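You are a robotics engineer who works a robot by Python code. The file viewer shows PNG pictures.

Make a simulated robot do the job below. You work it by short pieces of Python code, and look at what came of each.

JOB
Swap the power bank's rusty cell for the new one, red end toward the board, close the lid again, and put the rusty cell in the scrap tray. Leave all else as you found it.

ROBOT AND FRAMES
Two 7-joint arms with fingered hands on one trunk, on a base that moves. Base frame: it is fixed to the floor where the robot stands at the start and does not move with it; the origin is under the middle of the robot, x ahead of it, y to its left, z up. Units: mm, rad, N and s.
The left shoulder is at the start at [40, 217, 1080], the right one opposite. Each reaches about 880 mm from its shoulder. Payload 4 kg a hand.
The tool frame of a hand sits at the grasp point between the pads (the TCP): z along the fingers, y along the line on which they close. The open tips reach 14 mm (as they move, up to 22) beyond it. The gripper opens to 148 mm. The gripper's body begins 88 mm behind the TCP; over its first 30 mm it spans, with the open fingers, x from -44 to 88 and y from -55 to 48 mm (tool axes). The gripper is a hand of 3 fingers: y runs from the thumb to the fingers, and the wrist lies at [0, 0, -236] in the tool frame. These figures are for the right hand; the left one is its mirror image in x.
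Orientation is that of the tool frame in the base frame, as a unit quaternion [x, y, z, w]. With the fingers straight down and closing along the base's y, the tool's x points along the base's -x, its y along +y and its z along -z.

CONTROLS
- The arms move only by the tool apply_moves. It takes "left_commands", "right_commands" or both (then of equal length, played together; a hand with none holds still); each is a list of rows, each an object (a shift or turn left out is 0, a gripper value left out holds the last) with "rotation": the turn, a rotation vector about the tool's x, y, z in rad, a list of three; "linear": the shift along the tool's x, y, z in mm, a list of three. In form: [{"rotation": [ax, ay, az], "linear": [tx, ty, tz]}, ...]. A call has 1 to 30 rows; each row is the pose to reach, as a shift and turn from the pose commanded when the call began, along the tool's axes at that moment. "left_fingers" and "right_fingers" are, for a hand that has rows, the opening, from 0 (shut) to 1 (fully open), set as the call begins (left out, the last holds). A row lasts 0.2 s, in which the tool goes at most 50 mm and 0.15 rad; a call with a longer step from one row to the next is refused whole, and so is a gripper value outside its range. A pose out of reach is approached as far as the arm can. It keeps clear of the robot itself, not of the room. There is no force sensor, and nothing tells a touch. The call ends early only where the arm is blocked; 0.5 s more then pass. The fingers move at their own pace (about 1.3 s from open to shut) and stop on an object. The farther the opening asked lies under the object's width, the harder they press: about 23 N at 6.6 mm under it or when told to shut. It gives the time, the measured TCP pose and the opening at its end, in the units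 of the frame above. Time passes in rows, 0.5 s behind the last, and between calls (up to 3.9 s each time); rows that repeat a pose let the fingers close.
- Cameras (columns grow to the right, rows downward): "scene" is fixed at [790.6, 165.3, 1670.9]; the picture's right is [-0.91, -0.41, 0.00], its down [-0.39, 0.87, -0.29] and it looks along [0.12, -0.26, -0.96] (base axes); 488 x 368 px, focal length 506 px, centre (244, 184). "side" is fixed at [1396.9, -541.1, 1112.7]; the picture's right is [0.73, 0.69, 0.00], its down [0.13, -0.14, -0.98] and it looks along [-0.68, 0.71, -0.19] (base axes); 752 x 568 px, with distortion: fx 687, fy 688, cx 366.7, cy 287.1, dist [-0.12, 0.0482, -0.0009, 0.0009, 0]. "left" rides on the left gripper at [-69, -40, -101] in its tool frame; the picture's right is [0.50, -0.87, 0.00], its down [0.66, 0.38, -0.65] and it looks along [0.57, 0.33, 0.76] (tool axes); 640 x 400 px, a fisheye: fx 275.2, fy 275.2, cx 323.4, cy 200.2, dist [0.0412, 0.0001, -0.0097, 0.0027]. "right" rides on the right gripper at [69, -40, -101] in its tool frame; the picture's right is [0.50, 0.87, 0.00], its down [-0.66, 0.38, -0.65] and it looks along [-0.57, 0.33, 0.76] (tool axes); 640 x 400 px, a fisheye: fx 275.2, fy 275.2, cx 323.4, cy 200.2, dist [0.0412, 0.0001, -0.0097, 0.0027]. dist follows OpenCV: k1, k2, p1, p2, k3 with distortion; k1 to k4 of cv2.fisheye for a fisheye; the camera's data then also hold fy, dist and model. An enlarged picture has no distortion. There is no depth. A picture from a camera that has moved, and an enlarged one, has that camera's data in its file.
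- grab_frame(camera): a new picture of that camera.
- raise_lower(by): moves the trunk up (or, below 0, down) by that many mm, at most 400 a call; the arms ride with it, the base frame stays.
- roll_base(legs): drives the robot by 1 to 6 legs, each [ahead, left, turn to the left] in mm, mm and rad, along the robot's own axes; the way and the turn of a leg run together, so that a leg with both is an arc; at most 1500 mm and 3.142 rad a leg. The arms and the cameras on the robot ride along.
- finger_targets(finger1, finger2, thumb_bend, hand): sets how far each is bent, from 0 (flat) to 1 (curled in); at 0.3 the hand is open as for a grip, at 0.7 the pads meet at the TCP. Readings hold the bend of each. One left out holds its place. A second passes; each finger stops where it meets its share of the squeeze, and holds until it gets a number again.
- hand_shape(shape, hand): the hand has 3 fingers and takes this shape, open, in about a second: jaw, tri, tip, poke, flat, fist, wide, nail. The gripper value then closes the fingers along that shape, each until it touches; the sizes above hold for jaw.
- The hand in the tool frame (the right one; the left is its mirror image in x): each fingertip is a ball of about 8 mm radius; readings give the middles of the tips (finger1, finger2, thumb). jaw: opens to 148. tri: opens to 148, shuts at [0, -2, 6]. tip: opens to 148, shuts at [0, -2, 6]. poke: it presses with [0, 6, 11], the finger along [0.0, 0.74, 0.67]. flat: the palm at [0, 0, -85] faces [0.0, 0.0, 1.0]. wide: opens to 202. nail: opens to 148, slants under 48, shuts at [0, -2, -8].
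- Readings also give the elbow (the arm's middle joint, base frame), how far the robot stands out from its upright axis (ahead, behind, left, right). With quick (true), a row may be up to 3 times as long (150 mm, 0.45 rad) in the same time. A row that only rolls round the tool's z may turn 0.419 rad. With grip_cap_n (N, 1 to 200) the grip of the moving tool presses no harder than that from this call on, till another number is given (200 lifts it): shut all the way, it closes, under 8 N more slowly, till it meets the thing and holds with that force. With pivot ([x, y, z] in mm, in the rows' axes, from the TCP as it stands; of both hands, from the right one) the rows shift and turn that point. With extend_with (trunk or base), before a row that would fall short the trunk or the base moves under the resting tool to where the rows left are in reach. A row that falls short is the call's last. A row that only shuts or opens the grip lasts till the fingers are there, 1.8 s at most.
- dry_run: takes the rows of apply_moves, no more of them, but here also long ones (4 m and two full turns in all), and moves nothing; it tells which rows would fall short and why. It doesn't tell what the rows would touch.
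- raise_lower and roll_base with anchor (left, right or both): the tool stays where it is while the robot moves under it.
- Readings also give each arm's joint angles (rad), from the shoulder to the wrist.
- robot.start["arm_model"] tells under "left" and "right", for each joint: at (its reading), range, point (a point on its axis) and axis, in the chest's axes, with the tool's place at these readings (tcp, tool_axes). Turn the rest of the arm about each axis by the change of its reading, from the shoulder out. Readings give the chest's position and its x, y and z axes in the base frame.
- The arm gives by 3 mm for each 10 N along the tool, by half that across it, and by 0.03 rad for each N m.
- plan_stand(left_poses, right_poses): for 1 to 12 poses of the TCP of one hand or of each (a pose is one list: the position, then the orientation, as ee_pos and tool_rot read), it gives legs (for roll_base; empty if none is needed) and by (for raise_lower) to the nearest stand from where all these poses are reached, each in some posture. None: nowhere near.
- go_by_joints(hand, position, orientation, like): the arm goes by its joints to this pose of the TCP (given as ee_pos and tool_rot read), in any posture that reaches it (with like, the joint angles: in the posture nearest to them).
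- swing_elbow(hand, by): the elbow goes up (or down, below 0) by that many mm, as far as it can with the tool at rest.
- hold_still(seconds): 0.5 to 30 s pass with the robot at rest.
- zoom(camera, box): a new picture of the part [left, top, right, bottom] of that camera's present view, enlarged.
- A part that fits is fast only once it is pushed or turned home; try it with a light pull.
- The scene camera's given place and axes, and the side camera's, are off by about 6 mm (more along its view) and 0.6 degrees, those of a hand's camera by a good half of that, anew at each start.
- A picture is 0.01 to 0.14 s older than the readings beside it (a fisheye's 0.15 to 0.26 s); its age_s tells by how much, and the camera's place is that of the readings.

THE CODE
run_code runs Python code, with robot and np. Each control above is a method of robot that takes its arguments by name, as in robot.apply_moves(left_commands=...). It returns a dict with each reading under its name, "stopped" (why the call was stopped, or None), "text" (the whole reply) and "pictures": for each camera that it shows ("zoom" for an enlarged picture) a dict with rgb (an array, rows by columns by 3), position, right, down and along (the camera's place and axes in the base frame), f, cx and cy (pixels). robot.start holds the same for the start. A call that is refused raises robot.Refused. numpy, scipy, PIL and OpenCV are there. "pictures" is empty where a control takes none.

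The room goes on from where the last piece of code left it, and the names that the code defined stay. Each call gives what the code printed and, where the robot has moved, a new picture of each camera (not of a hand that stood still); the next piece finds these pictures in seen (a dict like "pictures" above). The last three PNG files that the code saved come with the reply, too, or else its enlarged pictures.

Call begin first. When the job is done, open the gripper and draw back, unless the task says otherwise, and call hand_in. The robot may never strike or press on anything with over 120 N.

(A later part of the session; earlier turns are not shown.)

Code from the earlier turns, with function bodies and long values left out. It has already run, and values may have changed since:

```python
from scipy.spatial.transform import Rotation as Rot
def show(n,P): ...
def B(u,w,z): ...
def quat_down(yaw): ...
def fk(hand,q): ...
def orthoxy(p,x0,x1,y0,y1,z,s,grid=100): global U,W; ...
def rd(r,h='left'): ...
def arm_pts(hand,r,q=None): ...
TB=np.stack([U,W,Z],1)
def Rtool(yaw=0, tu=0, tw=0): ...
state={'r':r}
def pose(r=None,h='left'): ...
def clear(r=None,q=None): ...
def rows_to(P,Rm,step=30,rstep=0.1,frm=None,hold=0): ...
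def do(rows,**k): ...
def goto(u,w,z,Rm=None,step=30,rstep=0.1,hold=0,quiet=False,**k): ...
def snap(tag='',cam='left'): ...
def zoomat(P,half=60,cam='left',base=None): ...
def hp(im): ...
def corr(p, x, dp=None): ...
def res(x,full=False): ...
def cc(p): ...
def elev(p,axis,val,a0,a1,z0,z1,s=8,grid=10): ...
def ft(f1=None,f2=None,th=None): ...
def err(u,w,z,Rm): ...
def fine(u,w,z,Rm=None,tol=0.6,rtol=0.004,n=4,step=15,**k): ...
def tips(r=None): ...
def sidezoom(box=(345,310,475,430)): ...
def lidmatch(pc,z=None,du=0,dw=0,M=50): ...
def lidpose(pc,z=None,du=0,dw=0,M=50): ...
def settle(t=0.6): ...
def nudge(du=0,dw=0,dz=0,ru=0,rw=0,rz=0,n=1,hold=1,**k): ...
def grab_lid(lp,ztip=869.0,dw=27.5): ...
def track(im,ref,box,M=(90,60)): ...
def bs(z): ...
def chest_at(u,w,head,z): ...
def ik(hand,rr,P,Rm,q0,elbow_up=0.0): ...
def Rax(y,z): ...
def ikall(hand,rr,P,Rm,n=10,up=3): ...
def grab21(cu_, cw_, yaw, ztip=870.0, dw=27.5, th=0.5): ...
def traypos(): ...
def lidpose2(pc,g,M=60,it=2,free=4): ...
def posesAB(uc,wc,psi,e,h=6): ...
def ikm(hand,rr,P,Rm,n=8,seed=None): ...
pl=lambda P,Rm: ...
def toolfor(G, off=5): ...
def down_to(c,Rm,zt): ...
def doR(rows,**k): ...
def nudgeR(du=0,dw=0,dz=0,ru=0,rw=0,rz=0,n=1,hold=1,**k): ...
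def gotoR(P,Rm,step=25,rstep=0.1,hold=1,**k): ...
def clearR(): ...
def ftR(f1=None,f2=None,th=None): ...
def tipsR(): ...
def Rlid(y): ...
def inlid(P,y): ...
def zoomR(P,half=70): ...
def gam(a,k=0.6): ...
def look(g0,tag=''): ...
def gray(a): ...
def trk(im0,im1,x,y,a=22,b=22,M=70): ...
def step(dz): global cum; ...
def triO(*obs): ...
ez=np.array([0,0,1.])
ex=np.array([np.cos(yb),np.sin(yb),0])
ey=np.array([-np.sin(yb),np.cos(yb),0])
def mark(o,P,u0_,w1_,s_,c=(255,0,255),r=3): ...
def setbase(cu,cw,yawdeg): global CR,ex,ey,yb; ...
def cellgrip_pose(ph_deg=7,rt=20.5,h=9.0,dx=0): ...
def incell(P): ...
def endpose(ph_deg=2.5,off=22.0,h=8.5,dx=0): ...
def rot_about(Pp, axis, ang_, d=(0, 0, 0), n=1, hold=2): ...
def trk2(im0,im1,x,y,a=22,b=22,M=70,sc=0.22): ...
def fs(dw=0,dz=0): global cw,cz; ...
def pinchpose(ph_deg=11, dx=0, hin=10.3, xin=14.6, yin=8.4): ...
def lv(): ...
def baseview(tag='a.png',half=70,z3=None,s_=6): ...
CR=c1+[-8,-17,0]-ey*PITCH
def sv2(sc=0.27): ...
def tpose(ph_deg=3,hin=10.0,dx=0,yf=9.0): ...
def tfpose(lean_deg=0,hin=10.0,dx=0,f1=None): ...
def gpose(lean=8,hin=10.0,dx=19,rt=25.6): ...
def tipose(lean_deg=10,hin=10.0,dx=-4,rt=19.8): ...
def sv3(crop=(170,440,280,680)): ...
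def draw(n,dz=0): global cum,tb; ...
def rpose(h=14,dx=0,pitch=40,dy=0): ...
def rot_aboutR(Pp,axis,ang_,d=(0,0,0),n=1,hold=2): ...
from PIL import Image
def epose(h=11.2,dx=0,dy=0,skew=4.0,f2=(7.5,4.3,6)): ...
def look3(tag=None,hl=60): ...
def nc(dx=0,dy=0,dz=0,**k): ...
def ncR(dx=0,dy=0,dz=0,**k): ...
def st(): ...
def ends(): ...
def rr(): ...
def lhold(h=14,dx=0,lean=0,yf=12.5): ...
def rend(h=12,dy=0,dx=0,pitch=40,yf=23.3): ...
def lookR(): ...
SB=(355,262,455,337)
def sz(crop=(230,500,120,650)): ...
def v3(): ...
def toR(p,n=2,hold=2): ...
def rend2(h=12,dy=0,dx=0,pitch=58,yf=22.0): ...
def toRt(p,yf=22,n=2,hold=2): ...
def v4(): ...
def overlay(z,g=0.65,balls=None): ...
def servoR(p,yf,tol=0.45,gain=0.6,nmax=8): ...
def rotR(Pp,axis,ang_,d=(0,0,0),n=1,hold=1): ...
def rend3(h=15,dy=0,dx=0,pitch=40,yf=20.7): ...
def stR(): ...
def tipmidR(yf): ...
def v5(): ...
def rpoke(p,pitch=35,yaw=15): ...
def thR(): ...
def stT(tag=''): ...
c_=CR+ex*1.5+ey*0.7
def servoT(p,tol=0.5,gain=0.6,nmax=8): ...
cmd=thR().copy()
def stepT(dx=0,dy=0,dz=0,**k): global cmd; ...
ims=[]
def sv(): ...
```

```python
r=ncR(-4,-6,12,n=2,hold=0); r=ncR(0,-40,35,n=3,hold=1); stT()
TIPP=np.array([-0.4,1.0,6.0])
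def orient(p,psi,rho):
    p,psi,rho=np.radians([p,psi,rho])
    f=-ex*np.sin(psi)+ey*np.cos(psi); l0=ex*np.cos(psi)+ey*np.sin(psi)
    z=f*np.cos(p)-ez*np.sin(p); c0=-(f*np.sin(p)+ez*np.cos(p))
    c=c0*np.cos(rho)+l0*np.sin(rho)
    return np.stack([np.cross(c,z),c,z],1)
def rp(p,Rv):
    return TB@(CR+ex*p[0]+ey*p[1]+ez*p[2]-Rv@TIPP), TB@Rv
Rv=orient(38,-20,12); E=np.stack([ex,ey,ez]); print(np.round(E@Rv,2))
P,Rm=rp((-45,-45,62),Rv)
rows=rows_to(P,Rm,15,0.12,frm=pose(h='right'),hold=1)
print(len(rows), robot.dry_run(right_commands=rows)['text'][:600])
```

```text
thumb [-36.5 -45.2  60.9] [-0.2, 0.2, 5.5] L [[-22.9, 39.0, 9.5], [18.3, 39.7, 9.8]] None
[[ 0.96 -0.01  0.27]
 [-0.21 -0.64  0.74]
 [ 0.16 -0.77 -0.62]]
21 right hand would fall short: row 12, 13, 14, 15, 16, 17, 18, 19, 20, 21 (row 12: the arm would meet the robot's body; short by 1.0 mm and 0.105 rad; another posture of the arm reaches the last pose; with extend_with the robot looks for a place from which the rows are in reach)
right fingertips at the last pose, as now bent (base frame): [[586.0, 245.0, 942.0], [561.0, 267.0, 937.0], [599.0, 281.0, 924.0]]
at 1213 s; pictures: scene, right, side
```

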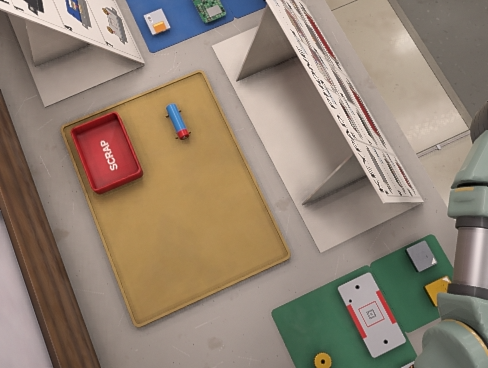

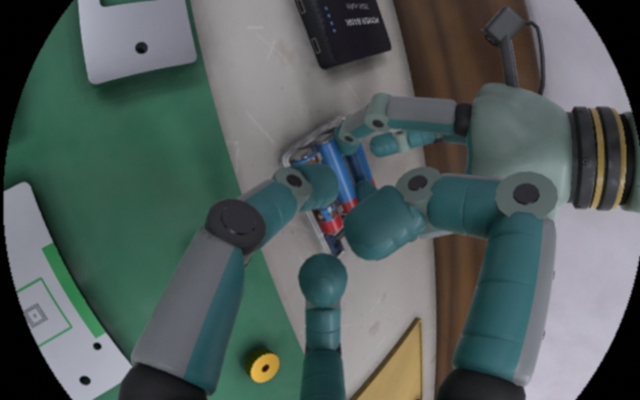

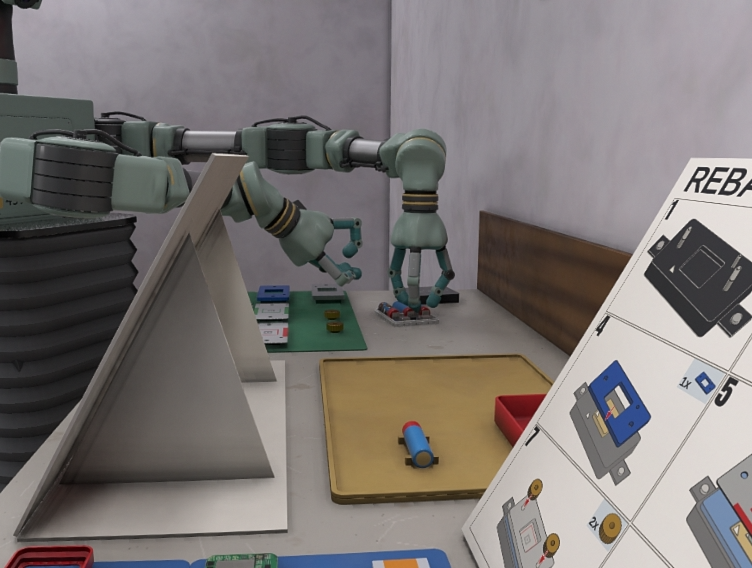

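```python
Rv=orient(38,20,-12); print(np.round(E@Rv,2))
P,Rm=rp((30,-55,62),Rv)
rows=rows_to(P,Rm,15,0.12,frm=pose(h='right'),hold=1)
print(len(rows), robot.dry_run(right_commands=rows)['text'][:600])
P0,Rm0=pose(h='right')
from scipy.spatial.transform import Slerp
sl=Slerp([0,1],Rot.from_matrix([Rm0,Rm]))
for k in (0.33,0.66,1.0):
    r=gotoR(P0+(P-P0)*k,sl(k).as_matrix(),step=15,rstep=0.12)
    if r['stopped'] or min(clearR())<90: break
stT()
```

```text
[[ 0.96  0.01 -0.27]
 [ 0.21 -0.64  0.74]
 [-0.16 -0.77 -0.62]]
20 right hand would fall short: row 16, 17, 18, 19, 20 (row 16: the arm would meet the robot's body; short by 4.0 mm and 0.157 rad; another posture of the arm reaches the last pose; with extend_with the robot looks for a place from which the rows are in reach)
right fingertips at the last pose, as now bent (base frame): [[667.0, 195.0, 936.0], [636.0, 205.0, 942.0], [659.0, 235.0, 924.0]]
t 1214.6 stopped None | robot [151.9, -133.8, 0.311] uw [202.42  -0.97] trunk [-306.0, 199.0]
right tcp uwz [299.51 604.98 925.9 ] y [0.93, 0.319, -0.182] z [-0.362, 0.71, -0.604] grip 0.0 elbow [ 572.83  233.11 1059.5 ] q [1.358, 0.017, -1.492, 1.435, 1.15, -0.92, 2.609]
clearR [161, 103, 165]
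t 1216.6 stopped None | robot [151.9, -133.8, 0.311] uw [202.42  -0.97] trunk [-306.0, 199.0]
right tcp uwz [321.44 603.27 926.8 ] y [0.734, -0.187, -0.652] z [-0.379, 0.684, -0.623] grip 0.0 elbow [525.58 218.96 965.6 ] q [1.026, -0.079, -0.93, 1.407, 1.161, -1.356, 3.005]
clearR [128, 97, 139]
t 1217.7 stopped None | robot [151.9, -133.8, 0.311] uw [202.42  -0.97] trunk [-306.0, 199.0]
right tcp uwz [327.3  604.01 926.8 ] y [0.578, -0.347, -0.739] z [-0.384, 0.683, -0.621] grip 0.0 elbow [443.53 212.01 923.8 ] q [0.824, -0.302, -0.497, 1.403, 1.012, -1.665, 3.016]
clearR [150, 125, 131]
 thumb [ 14.2 -53.8  62.2] [-0.2, 0.2, 5.5] L [[-22.5, 39.0, 9.7], [18.7, 39.6, 10.2]] None
at 1218 s; pictures: scene, right, side
```

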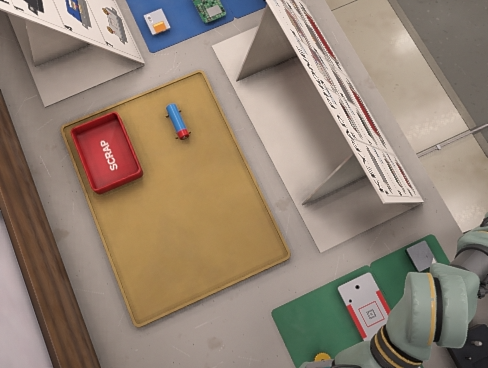

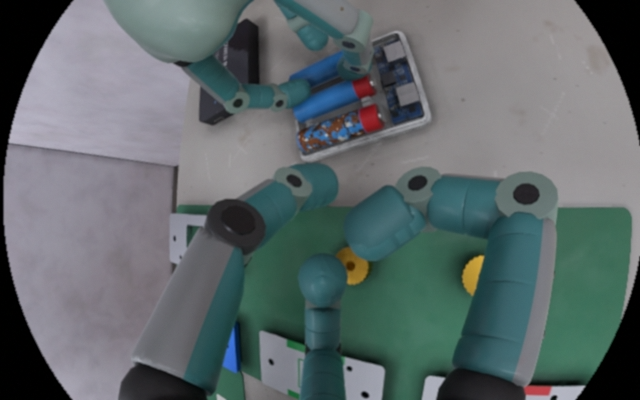

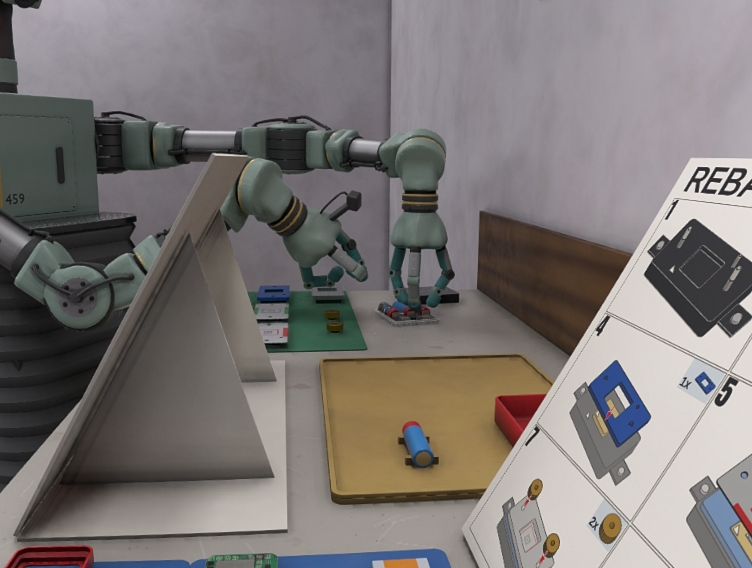

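```python
def rollR(a,step=0.3,hold=1):
    n=int(np.ceil(abs(a)/step)); rows=[dict(rotation=[0,0,a*(i+1)/n],linear=[0,0,0]) for i in range(n)]
    r=doR(rows+[rows[-1]]*hold); rd(r,'right'); print(clearR()); return r
r=ncR(0,-5,20,n=2,hold=0)
print(state['r']['right joints allow a turn about the tool\'s z of'] if 'right joints allow a turn about the tool\'s z of' in state['r'] else [k for k in state['r'] if 'allow' in k])
rollR(-1.5)
r=robot.swing_elbow(hand='right',by=150); state['r']=r; rd(r,'right'); print(clearR())
```

```text
[0.0, -6.283]
t 1219.7 stopped None | robot [151.9, -133.8, 0.311] uw [202.42  -0.97] trunk [-306.0, 199.0]
right tcp uwz [326.89 602.19 926.9 ] y [0.757, 0.62, 0.206] z [-0.388, 0.68, -0.622] grip 0.0 elbow [505.2  216.31 944.7 ] q [0.962, -0.124, -0.803, 1.405, 1.143, -1.45, 1.674]
[126, 100, 132]
t 1221.5 stopped None | robot [151.9, -133.8, 0.311] uw [202.42  -0.97] trunk [-306.0, 199.0]
right tcp uwz [325.58 603.7  926.7 ] y [0.76, 0.617, 0.206] z [-0.386, 0.683, -0.621] grip 0.0 elbow [ 592.07  230.52 1091.8 ] q [1.452, 0.068, -1.604, 1.403, 1.304, -0.773, 1.97]
[182, 89, 132]
at 1221 s; pictures: scene, right, side
```

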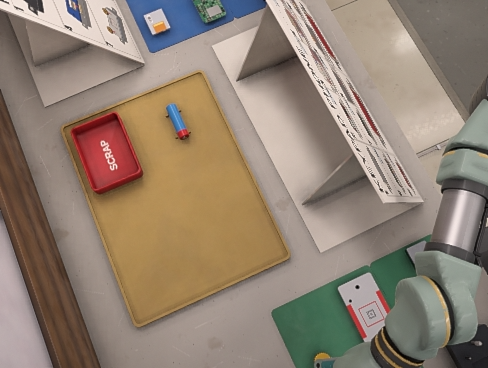

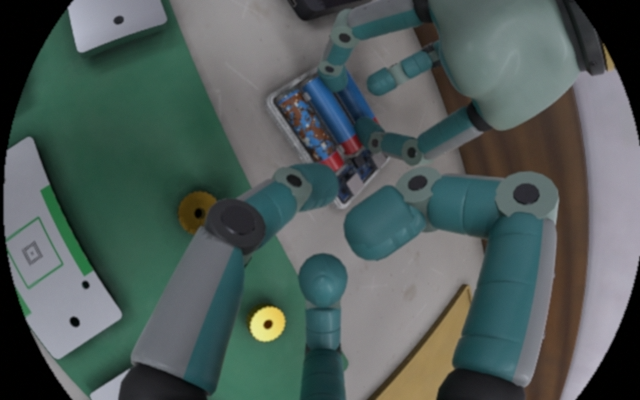

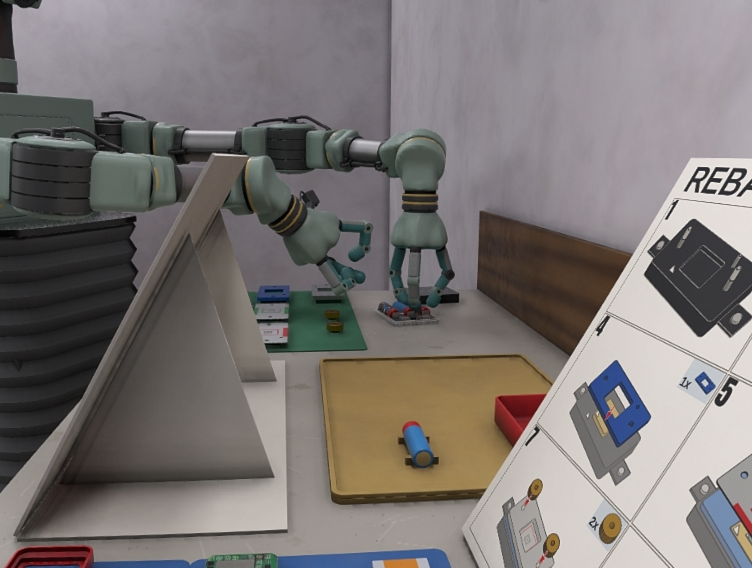

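```python
Rv=orient(38,-20,12)
P0,Rm0=pose(h='right'); Rt=TB@Rv
# same z as target, nearest roll
ax=np.cross(Rm0[:,2],Rt[:,2]); Rmid=Rot.from_rotvec(ax/np.linalg.norm(ax)*np.arccos(Rm0[:,2]@Rt[:,2])).as_matrix()@Rm0
P,_=rp((-42,-55,80),Rv)
rows=rows_to(P,Rmid,15,0.1,frm=pose(h='right'),hold=1); print(robot.dry_run(right_commands=rows)['text'][:300])
gotoR(P,Rmid,step=15,rstep=0.1)
a=Rot.from_matrix(pose(h='right')[1].T@Rt).as_rotvec()[2]; a=a-2*np.pi if a>0 else a; print(a)
n=int(np.ceil(abs(a)/2/0.3)); print(robot.dry_run(right_commands=[dict(rotation=[0,0,a/2*(i+1)/n]) for i in range(n)])['text'][:300])
```

```text
every row is in reach
right fingertips at the last pose, as now bent (base frame): [[581.0, 262.0, 980.0], [583.0, 235.0, 960.0], [597.0, 271.0, 942.0]]
t 1224.1 stopped None | robot [151.9, -133.8, 0.311] uw [202.42  -0.97] trunk [-306.0, 199.0]
right tcp uwz [271.23 591.46 945.1 ] y [0.821, 0.273, 0.502] z [0.115, 0.782, -0.613] grip 0.0 elbow [ 486.01  274.82 1109.5 ] q [1.52, -0.25, -1.644, 1.463, 1.098, -1.588, 2.815]
clearR [164, 164, 300]
-4.230838176780878
every row is in reach
right fingertips at the last pose, as now bent (base frame): [[558.0, 258.0, 955.0], [580.0, 262.0, 980.0], [597.0, 271.0, 942.0]]
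at 1224 s; pictures: scene, right, side
```

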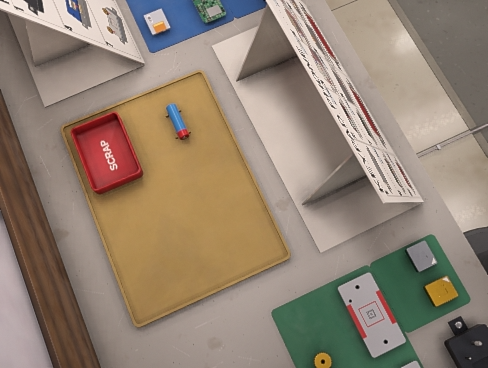

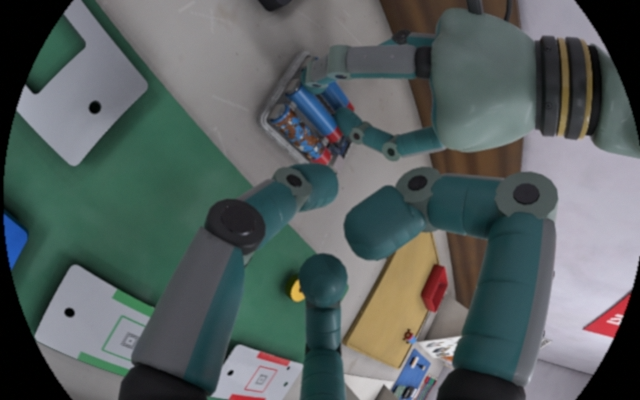

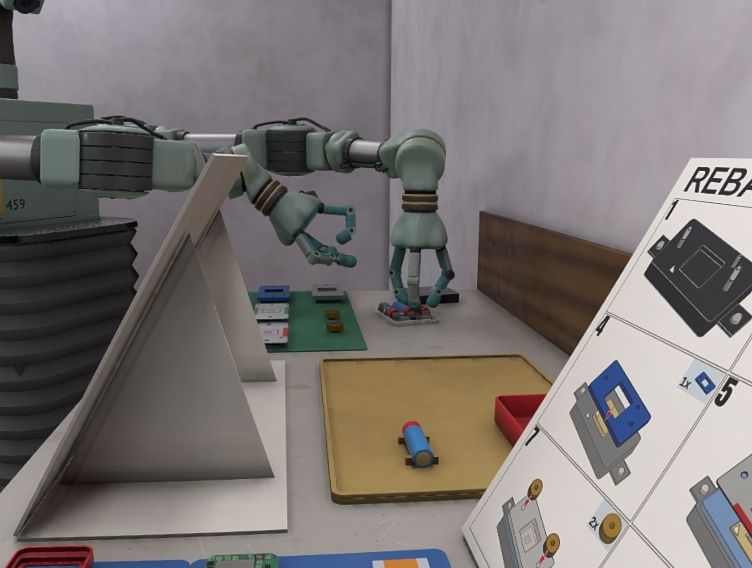

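```python
rollR(a/2); rollR(a/2)
P,Rm=rp((-42,-8,32),Rv)
rows=rows_to(P,Rm,12,0.1,frm=pose(h='right'),hold=1); t_=robot.dry_run(right_commands=rows)['text']; print(t_[:300])
if t_.startswith('every'):
    gotoR(P,Rm,step=12,rstep=0.1,hold=2); stT()
s_=robot.zoom(camera='side',box=[300,200,470,328])['pictures']['zoom']; Image.fromarray(gam(s_['rgb'],0.8)).save('a.png')
a_=zoomR(B(*(CR-ex*36+ez*8)),50); Image.fromarray(overlay(a_,balls=tipsR()[2:])).save('b.png')
```

```text
t 1226.5 stopped None | robot [151.9, -133.8, 0.311] uw [202.42  -0.97] trunk [-298.0, 208.0]
right tcp uwz [271.72 591.35 944.6 ] y [-0.904, 0.341, 0.259] z [0.117, 0.777, -0.618] grip 0.0 elbow [ 460.47  276.42 1192.5 ] q [1.791, -0.312, -1.95, 1.457, 1.21, -1.297, 0.86]
[216, 209, 300]
t 1229.1 stopped None | robot [151.9, -133.8, 0.311] uw [202.42  -0.97] trunk [-298.0, 208.0]
right tcp uwz [270.96 592.68 944.6 ] y [0.117, -0.627, -0.77] z [0.118, 0.779, -0.616] grip 0.0 elbow [ 454.55  275.9  1198.4 ] q [1.826, -0.325, -1.986, 1.456, 1.222, -1.253, -1.243]
[222, 214, 301]
every row is in reach
right fingertips at the last pose, as now bent (base frame): [[605.0, 275.0, 913.0], [581.0, 297.0, 908.0], [618.0, 311.0, 895.0]]
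t 1230.8 stopped None | robot [151.9, -133.8, 0.311] uw [202.42  -0.97] trunk [-298.0, 208.0]
right tcp uwz [259.85 635.54 898.6 ] y [0.114, -0.628, -0.77] z [0.117, 0.778, -0.617] grip 0.0 elbow [ 432.79  282.13 1126.7 ] q [1.616, -0.396, -1.934, 1.171, 1.119, -1.208, -1.442]
clearR [192, 190, 318]
 thumb [-43.   -9.5  34. ] [-0.2, 0.2, 5.5] L [[-23.0, 38.8, 9.4], [18.2, 39.3, 9.8]] None
at 1231 s; pictures: scene, right, side, a.png, b.png
```

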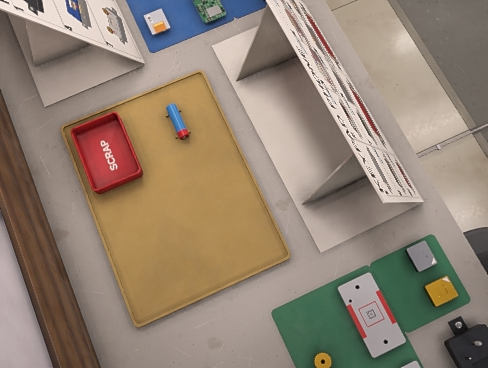

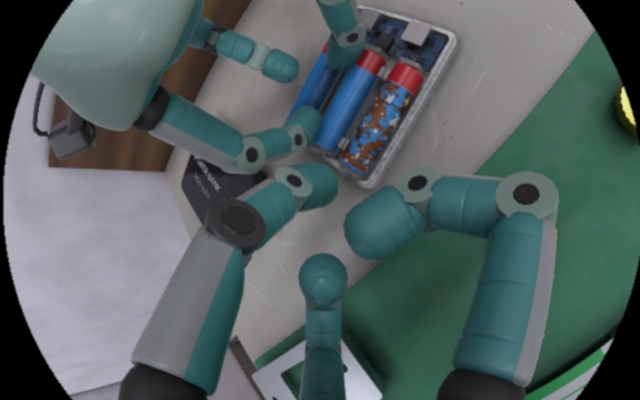

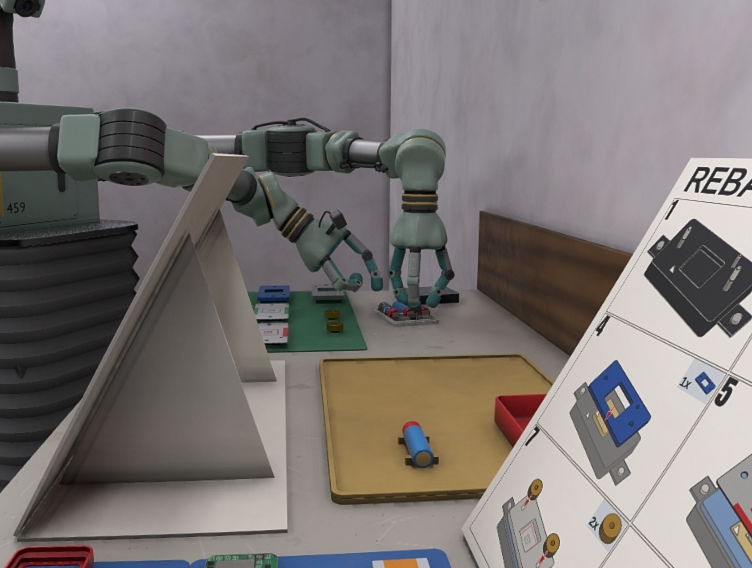

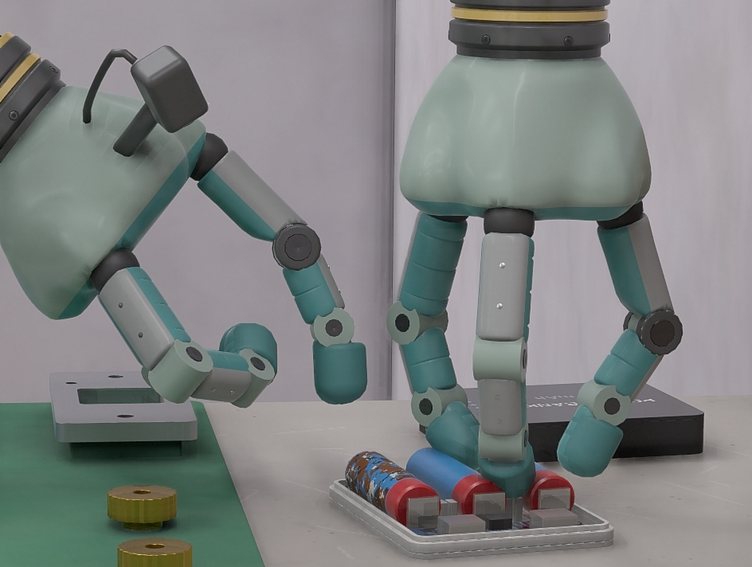

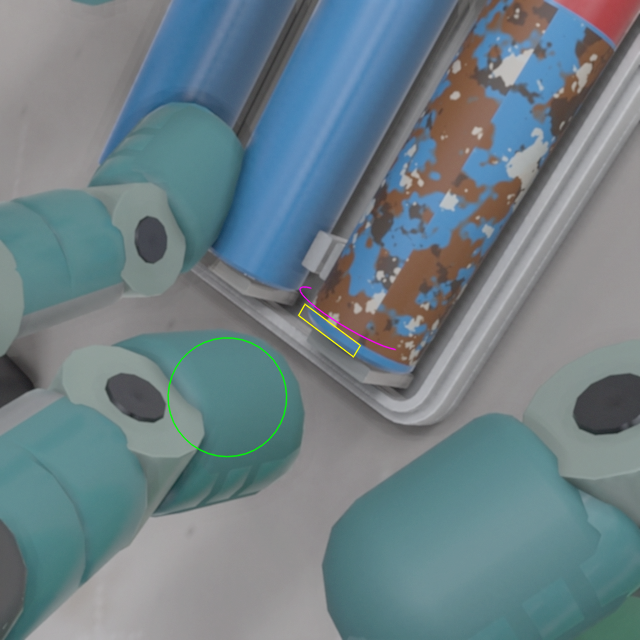

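```python
cmd=thR().copy(); log=[]
def stepT(dx=0,dy=0,dz=0,q=False,**k):
    global cmd
    ncR(dx,dy,dz,**k); cmd=cmd+np.array([dx,dy,dz]); log.append(cmd-thR())
    if not q: stT('cmd %s defl %s'%(cmd.round(1),(cmd-thR()).round(1)))
def toT(p,**k): stepT(*(np.array(p,float)-cmd),**k)
for p in [(-45,-7,28),(-46,-6,24),(-46,-6,20),(-46,-5.5,17),(-46,-5.5,15)]: toT(p,hold=2)
off=np.mean(log,0); print(off); cmd=cmd-off
toT((-45,-5.5,12),hold=2)
for i in range(6): stepT(1.5,hold=1)
Image.fromarray(v5()).save('a.png')
```

```text
cmd [-45.  -7.  28.] defl [-1.6  1.   0.3] thumb [-43.4  -8.   27.7] [-0.2, 0.2, 5.5] L [[-23.0, 38.8, 9.6], [18.2, 39.3, 9.9]] None
cmd [-46.  -6.  24.] defl [-1.5 -0.7  0.1] thumb [-44.5  -5.3  23.9] [-0.2, 0.2, 5.5] L [[-22.8, 38.6, 9.8], [18.4, 39.2, 10.1]] None
cmd [-46.  -6.  20.] defl [-2.2 -1.2  0.5] thumb [-43.8  -4.8  19.5] [-0.2, 0.2, 5.5] L [[-22.5, 38.7, 9.5], [18.7, 39.4, 10.0]] None
cmd [-46.   -5.5  17. ] defl [-0.7 -0.8  0.3] thumb [-45.3  -4.7  16.7] [-0.2, 0.2, 5.5] L [[-22.4, 38.7, 9.4], [18.8, 39.3, 9.9]] None
cmd [-46.   -5.5  15. ] defl [-1.7  0.3 -1.9] thumb [-44.3  -5.8  16.9] [-0.2, 0.2, 5.5] L [[-22.6, 38.7, 9.5], [18.6, 39.3, 10.0]] None
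[-1.54 -0.27 -0.16]
cmd [-45.   -5.5  12. ] defl [-0.6  1.4 -1.7] thumb [-44.4  -6.9  13.7] [-0.2, 0.2, 5.5] L [[-23.0, 38.7, 9.6], [18.2, 39.3, 10.1]] None
cmd [-43.5  -5.5  12. ] defl [-0.2 -0.3 -2.4] thumb [-43.3  -5.2  14.4] [-0.2, 0.2, 5.5] L [[-23.0, 38.7, 9.5], [18.2, 39.3, 9.9]] None
cmd [-42.   -5.5  12. ] defl [-1.   0.6 -0.3] thumb [-41.   -6.1  12.3] [-0.2, 0.2, 5.5] L [[-22.6, 38.8, 9.5], [18.6, 39.4, 10.0]] None
cmd [-40.5  -5.5  12. ] defl [0.1 1.  0.1] thumb [-40.6  -6.5  11.9] [-0.2, 0.2, 5.5] L [[-22.6, 38.8, 9.5], [18.6, 39.4, 10.0]] None
cmd [-39.   -5.5  12. ] defl [1.  0.3 0.1] thumb [-40.   -5.8  11.9] [-0.2, 0.2, 5.5] L [[-22.8, 38.9, 9.6], [18.4, 39.5, 10.1]] None
cmd [-37.5  -5.5  12. ] defl [ 2.5  0.1 -0.2] thumb [-40.   -5.6  12.2] [-0.6, -0.2, 5.3] L [[-22.4, 38.7, 9.5], [18.8, 39.3, 10.0]] None
cmd [-36.   -5.5  12. ] defl [ 3.6 -0.3  0.1] thumb [-39.6  -5.2  11.9] [-0.6, -0.2, 5.3] L [[-22.5, 38.5, 9.5], [18.7, 39.2, 10.0]] None
at 1241 s; pictures: scene, right, side, a.png
```

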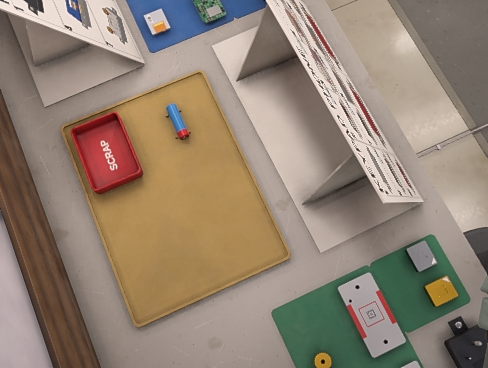

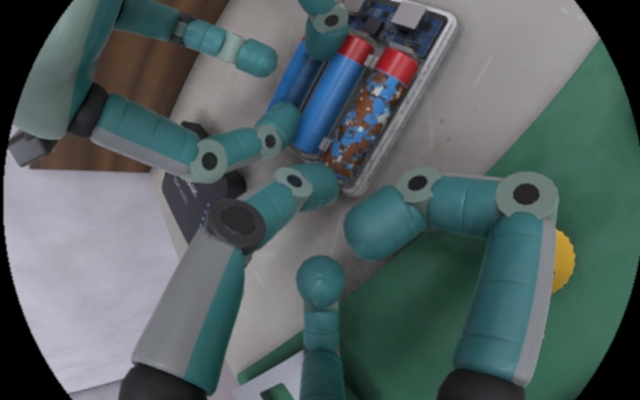

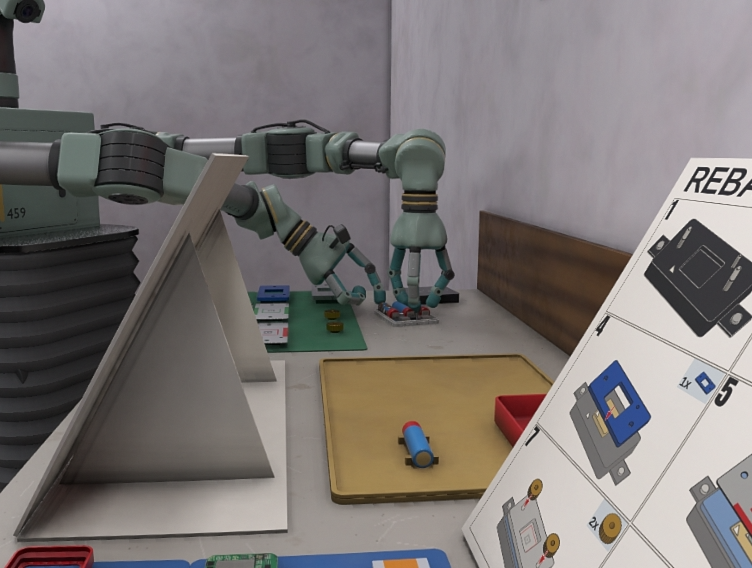

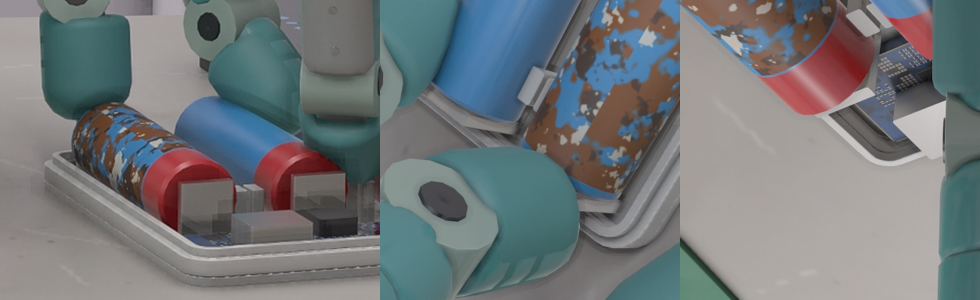

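```python
r=nc(0,0,-2,n=1,hold=1)
toT((-40.5,-7,12),hold=1); toT((-39.5,-7,10),hold=2)
ims=[sv()]
for x in (-37,-35,-33,-31.5):
    toT((x,-7+(x+39.5)*0.15,10),hold=1); ims.append(sv())
while len(ims)%3: ims.append(ims[0]*0)
Image.fromarray(np.vstack([np.hstack(ims[i:i+3]) for i in range(0,len(ims),3)])).save('a.png')
Image.fromarray(v5()).save('b.png')
```

```text
cmd [-40.5  -7.   12. ] defl [-0.7 -0.8  0.5] thumb [-39.8  -6.2  11.5] [-0.2, -1.1, 6.4] L [[-22.1, 38.2, 9.8], [19.1, 38.8, 10.3]] None
cmd [-39.5  -7.   10. ] defl [-0.1 -0.9 -0.6] thumb [-39.4  -6.1  10.6] [-0.3, -1.3, 6.1] L [[-22.2, 38.5, 10.1], [19.0, 39.1, 10.6]] None
cmd [-37.   -6.6  10. ] defl [ 1.  -0.8 -0.2] thumb [-38.   -5.8  10.2] [0.8, -0.9, 7.4] L [[-22.2, 38.4, 9.9], [19.0, 39.1, 10.5]] None
cmd [-35.   -6.3  10. ] defl [4.2 0.6 0.2] thumb [-39.2  -6.9   9.8] [-0.5, 0.2, 5.7] L [[-22.2, 38.3, 9.9], [19.0, 38.9, 10.6]] None
cmd [-33.  -6.  10.] defl [ 5.9  0.1 -0.7] thumb [-38.9  -6.1  10.7] [-0.4, -1.0, 5.4] L [[-22.4, 38.4, 9.7], [18.8, 39.1, 10.4]] None
cmd [-31.5  -5.8  10. ] defl [ 6.8  1.6 -2.3] thumb [-38.3  -7.4  12.3] [0.1, 1.3, 5.1] L [[-22.1, 38.3, 10.0], [19.1, 39.0, 10.7]] None
at 1246 s; pictures: scene, side, a.png, b.png
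```

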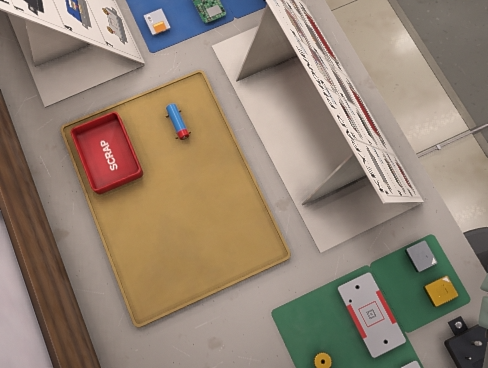

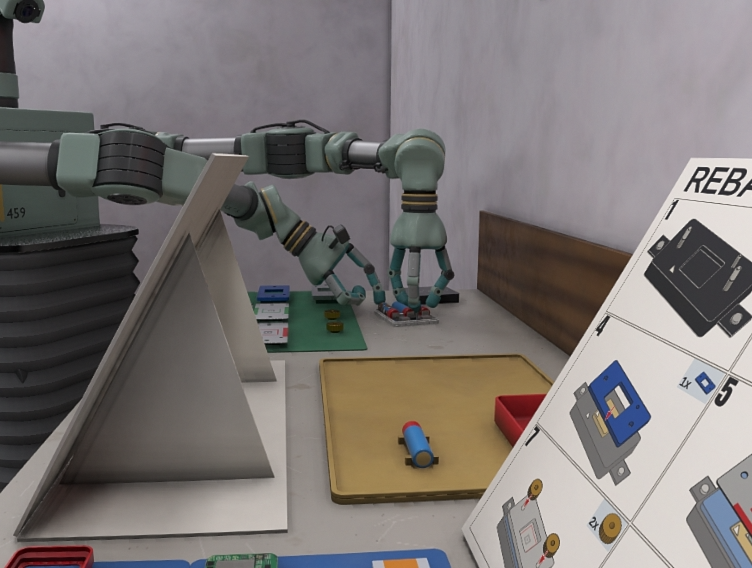

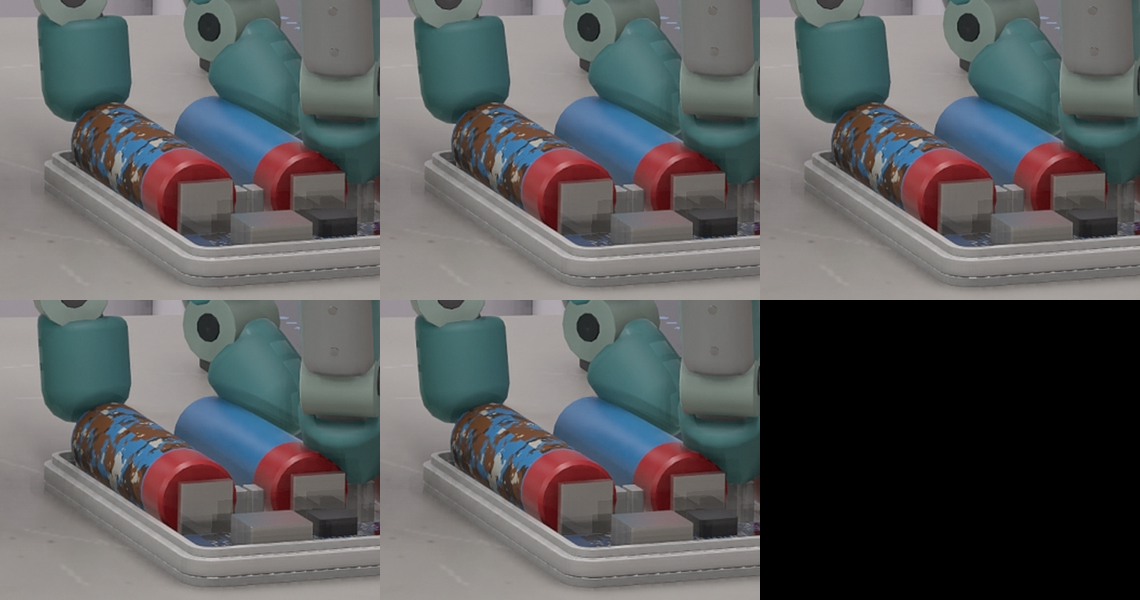

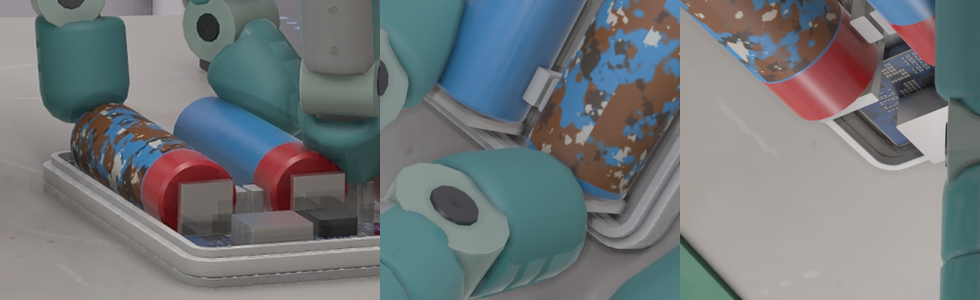

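```python
ims=[sv()]
for i in range(7):
    stepT(0.15,-0.25,1.0,hold=0); ims.append(sv())
    if thR()[0]>-35: break
while len(ims)%4: ims.append(ims[0]*0)
Image.fromarray(np.vstack([np.hstack(ims[i:i+4]) for i in range(0,len(ims),4)])).save('a.png')
```

```text
cmd [-31.4  -6.   11. ] defl [ 6.   0.2 -1.6] thumb [-37.4  -6.2  12.6] [0.7, 0.1, 5.8] L [[-22.0, 38.3, 10.1], [19.2, 39.0, 10.8]] None
cmd [-31.2  -6.3  12. ] defl [ 7.4 -0.3  2.5] thumb [-38.6  -6.    9.5] [-0.2, 1.0, 5.9] L [[-22.1, 36.8, 10.8], [19.5, 38.7, 10.5]] None
cmd [-31.1  -6.6  13. ] defl [4.4 1.3 2.3] thumb [-35.4  -7.8  10.7] [0.8, 1.8, 5.6] L [[-21.6, 37.1, 10.4], [20.0, 39.0, 10.1]] None
cmd [-30.9  -6.8  14. ] defl [5.9 1.5 2.6] thumb [-36.8  -8.3  11.4] [-0.1, 1.2, 4.7] L [[-22.0, 37.0, 10.1], [21.6, 38.3, 10.3]] None
cmd [-30.8  -7.   15. ] defl [5.2 2.8 4.1] thumb [-36.   -9.8  10.9] [0.3, 1.6, 6.0] L [[-21.6, 36.6, 10.8], [20.6, 38.1, 10.2]] None
cmd [-30.6  -7.3  16. ] defl [5.7 1.3 3.6] thumb [-36.3  -8.6  12.4] [-0.2, 0.0, 6.1] L [[-21.4, 36.6, 9.9], [21.0, 37.8, 11.1]] None
cmd [-30.5  -7.6  17. ] defl [5.  1.5 2.4] thumb [-35.5  -9.   14.6] [0.4, -0.9, 5.9] L [[-20.8, 36.2, 11.0], [20.6, 38.0, 11.0]] None
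at 1252 s; pictures: scene, right, side, a.png
```

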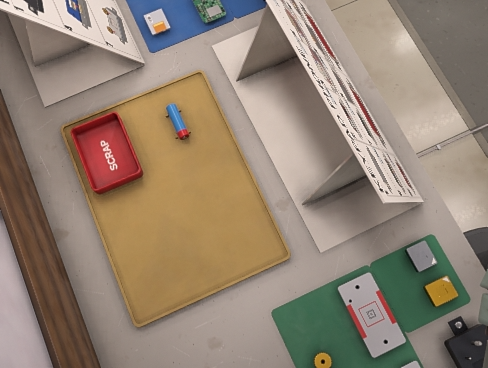

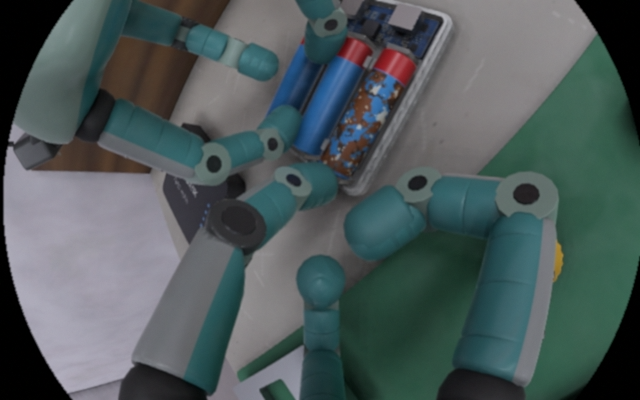

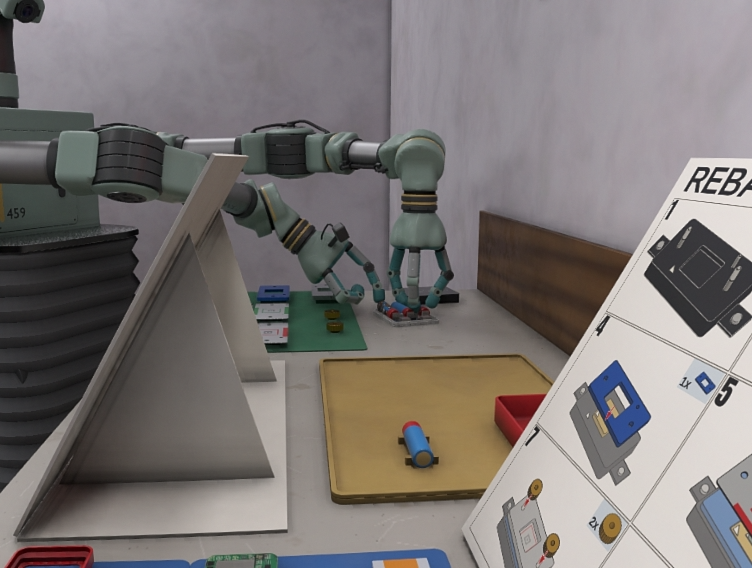

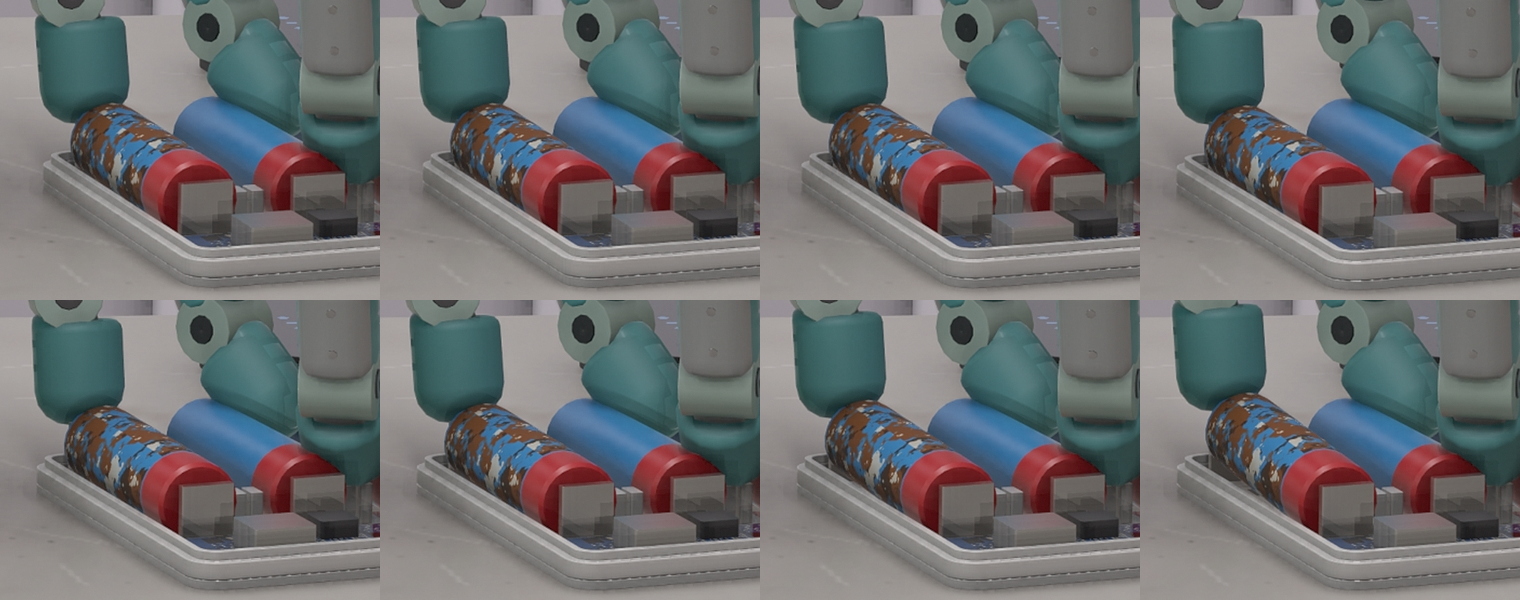

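```python
ims=[sv()]
for i in range(3):
    stepT(0.1,0.1,1.0,hold=0); ims.append(sv())
    if thR()[0]>-32: break
while len(ims)%4: ims.append(ims[0]*0)
Image.fromarray(np.vstack([np.hstack(ims[i:i+4]) for i in range(0,len(ims),4)])).save('a.png')
a_=zoomR(B(*(CR-ex*5+ez*8)),70); Image.fromarray(gam(a_['rgb'],0.7)).save('b.png')
```

```text
cmd [-30.4  -7.4  18. ] defl [5.4 1.9 4.3] thumb [-35.8  -9.3  13.7] [0.1, 0.1, 6.3] L [[-20.9, 36.1, 11.2], [20.6, 38.1, 11.3]] None
cmd [-30.3  -7.4  19. ] defl [4.5 0.  1.7] thumb [-34.8  -7.4  17.3] [-0.3, -0.5, 7.0] L [[-20.8, 36.3, 11.1], [20.7, 38.2, 11.1]] None
cmd [-30.2  -7.3  20. ] defl [4.8 2.2 2.7] thumb [-34.9  -9.5  17.3] [0.3, 0.3, 5.9] L [[-21.9, 36.4, 10.1], [21.0, 38.4, 10.7]] None
at 1254 s; pictures: scene, right, side, a.png, b.png
```

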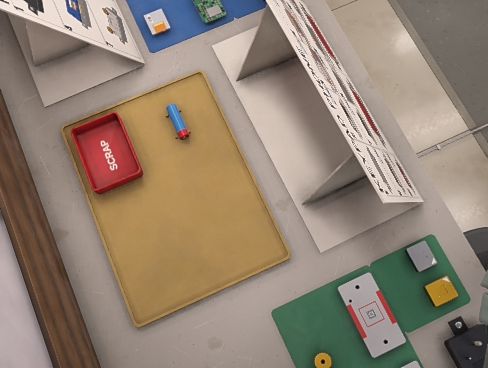

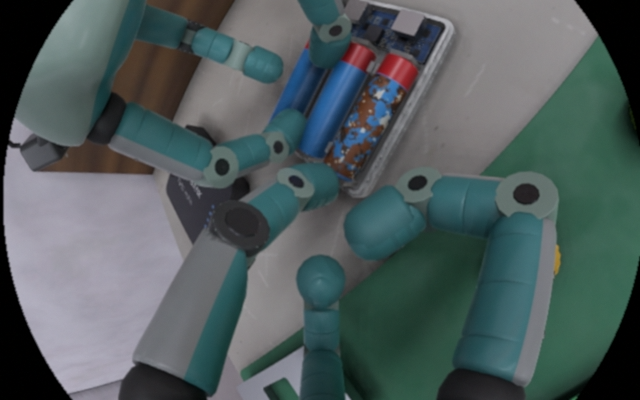

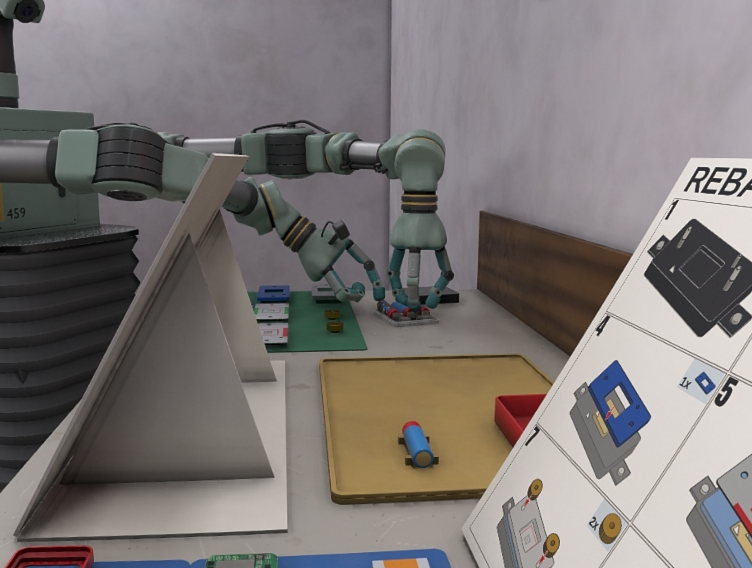

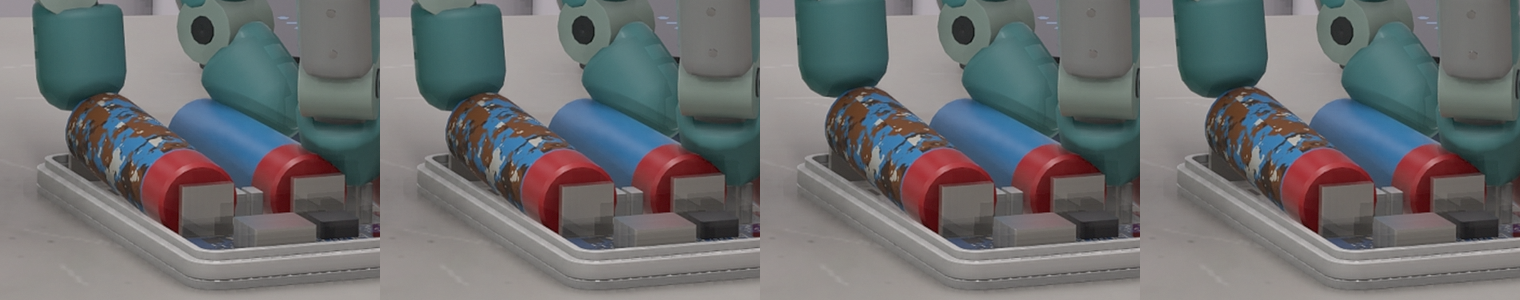

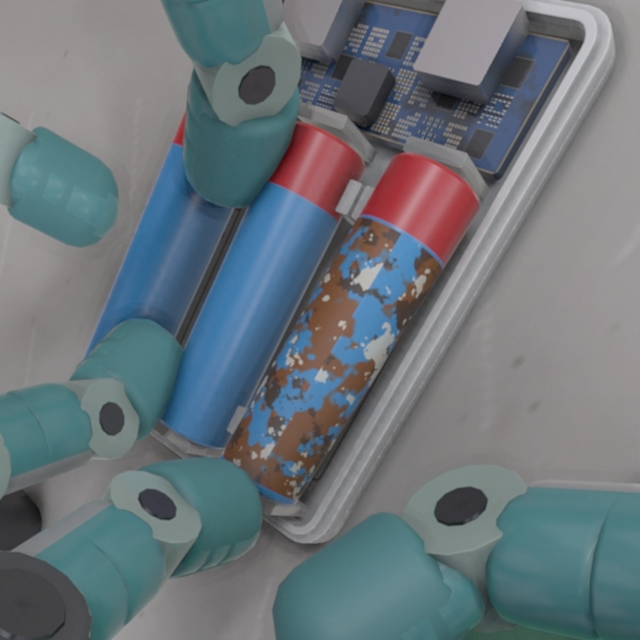

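```python
ims=[sv()]
stepT(1.2,0,0.3,hold=0); ims.append(sv())
for i in range(6):
    stepT(0.35,0.0,1.0,hold=0); ims.append(sv())
    if (cmd-thR())[0]<2 or (cmd-thR())[2]<0: break
while len(ims)%4: ims.append(ims[0]*0)
Image.fromarray(np.vstack([np.hstack(ims[i:i+4]) for i in range(0,len(ims),4)])).save('a.png')
a_=zoomR(B(*(CR-ex*5+ez*8)),70); Image.fromarray(gam(a_['rgb'],0.7)).save('b.png')
```

```text
cmd [-29.   -7.3  20.3] defl [5.5 1.4 3. ] thumb [-34.5  -8.6  17.3] [0.0, 0.6, 6.3] L [[-21.0, 36.4, 10.5], [20.6, 38.4, 10.7]] None
cmd [-28.6  -7.3  21.3] defl [5.8 1.2 4.2] thumb [-34.4  -8.5  17.1] [0.0, 0.6, 6.3] L [[-21.5, 38.0, 10.5], [20.5, 38.3, 11.0]] None
cmd [-28.3  -7.3  22.3] defl [6.1 0.7 4.2] thumb [-34.4  -7.9  18.1] [-0.2, 0.0, 6.3] L [[-21.5, 38.1, 10.4], [20.5, 38.4, 11.0]] None
cmd [-27.9  -7.3  23.3] defl [ 0.5 -0.6  0.4] thumb [-28.4  -6.6  22.9] [-0.2, 0.0, 6.3] L [[-21.9, 37.3, 10.3], [19.6, 36.8, 10.6]] None
at 1257 s; pictures: scene, right, side, a.png, b.png
```

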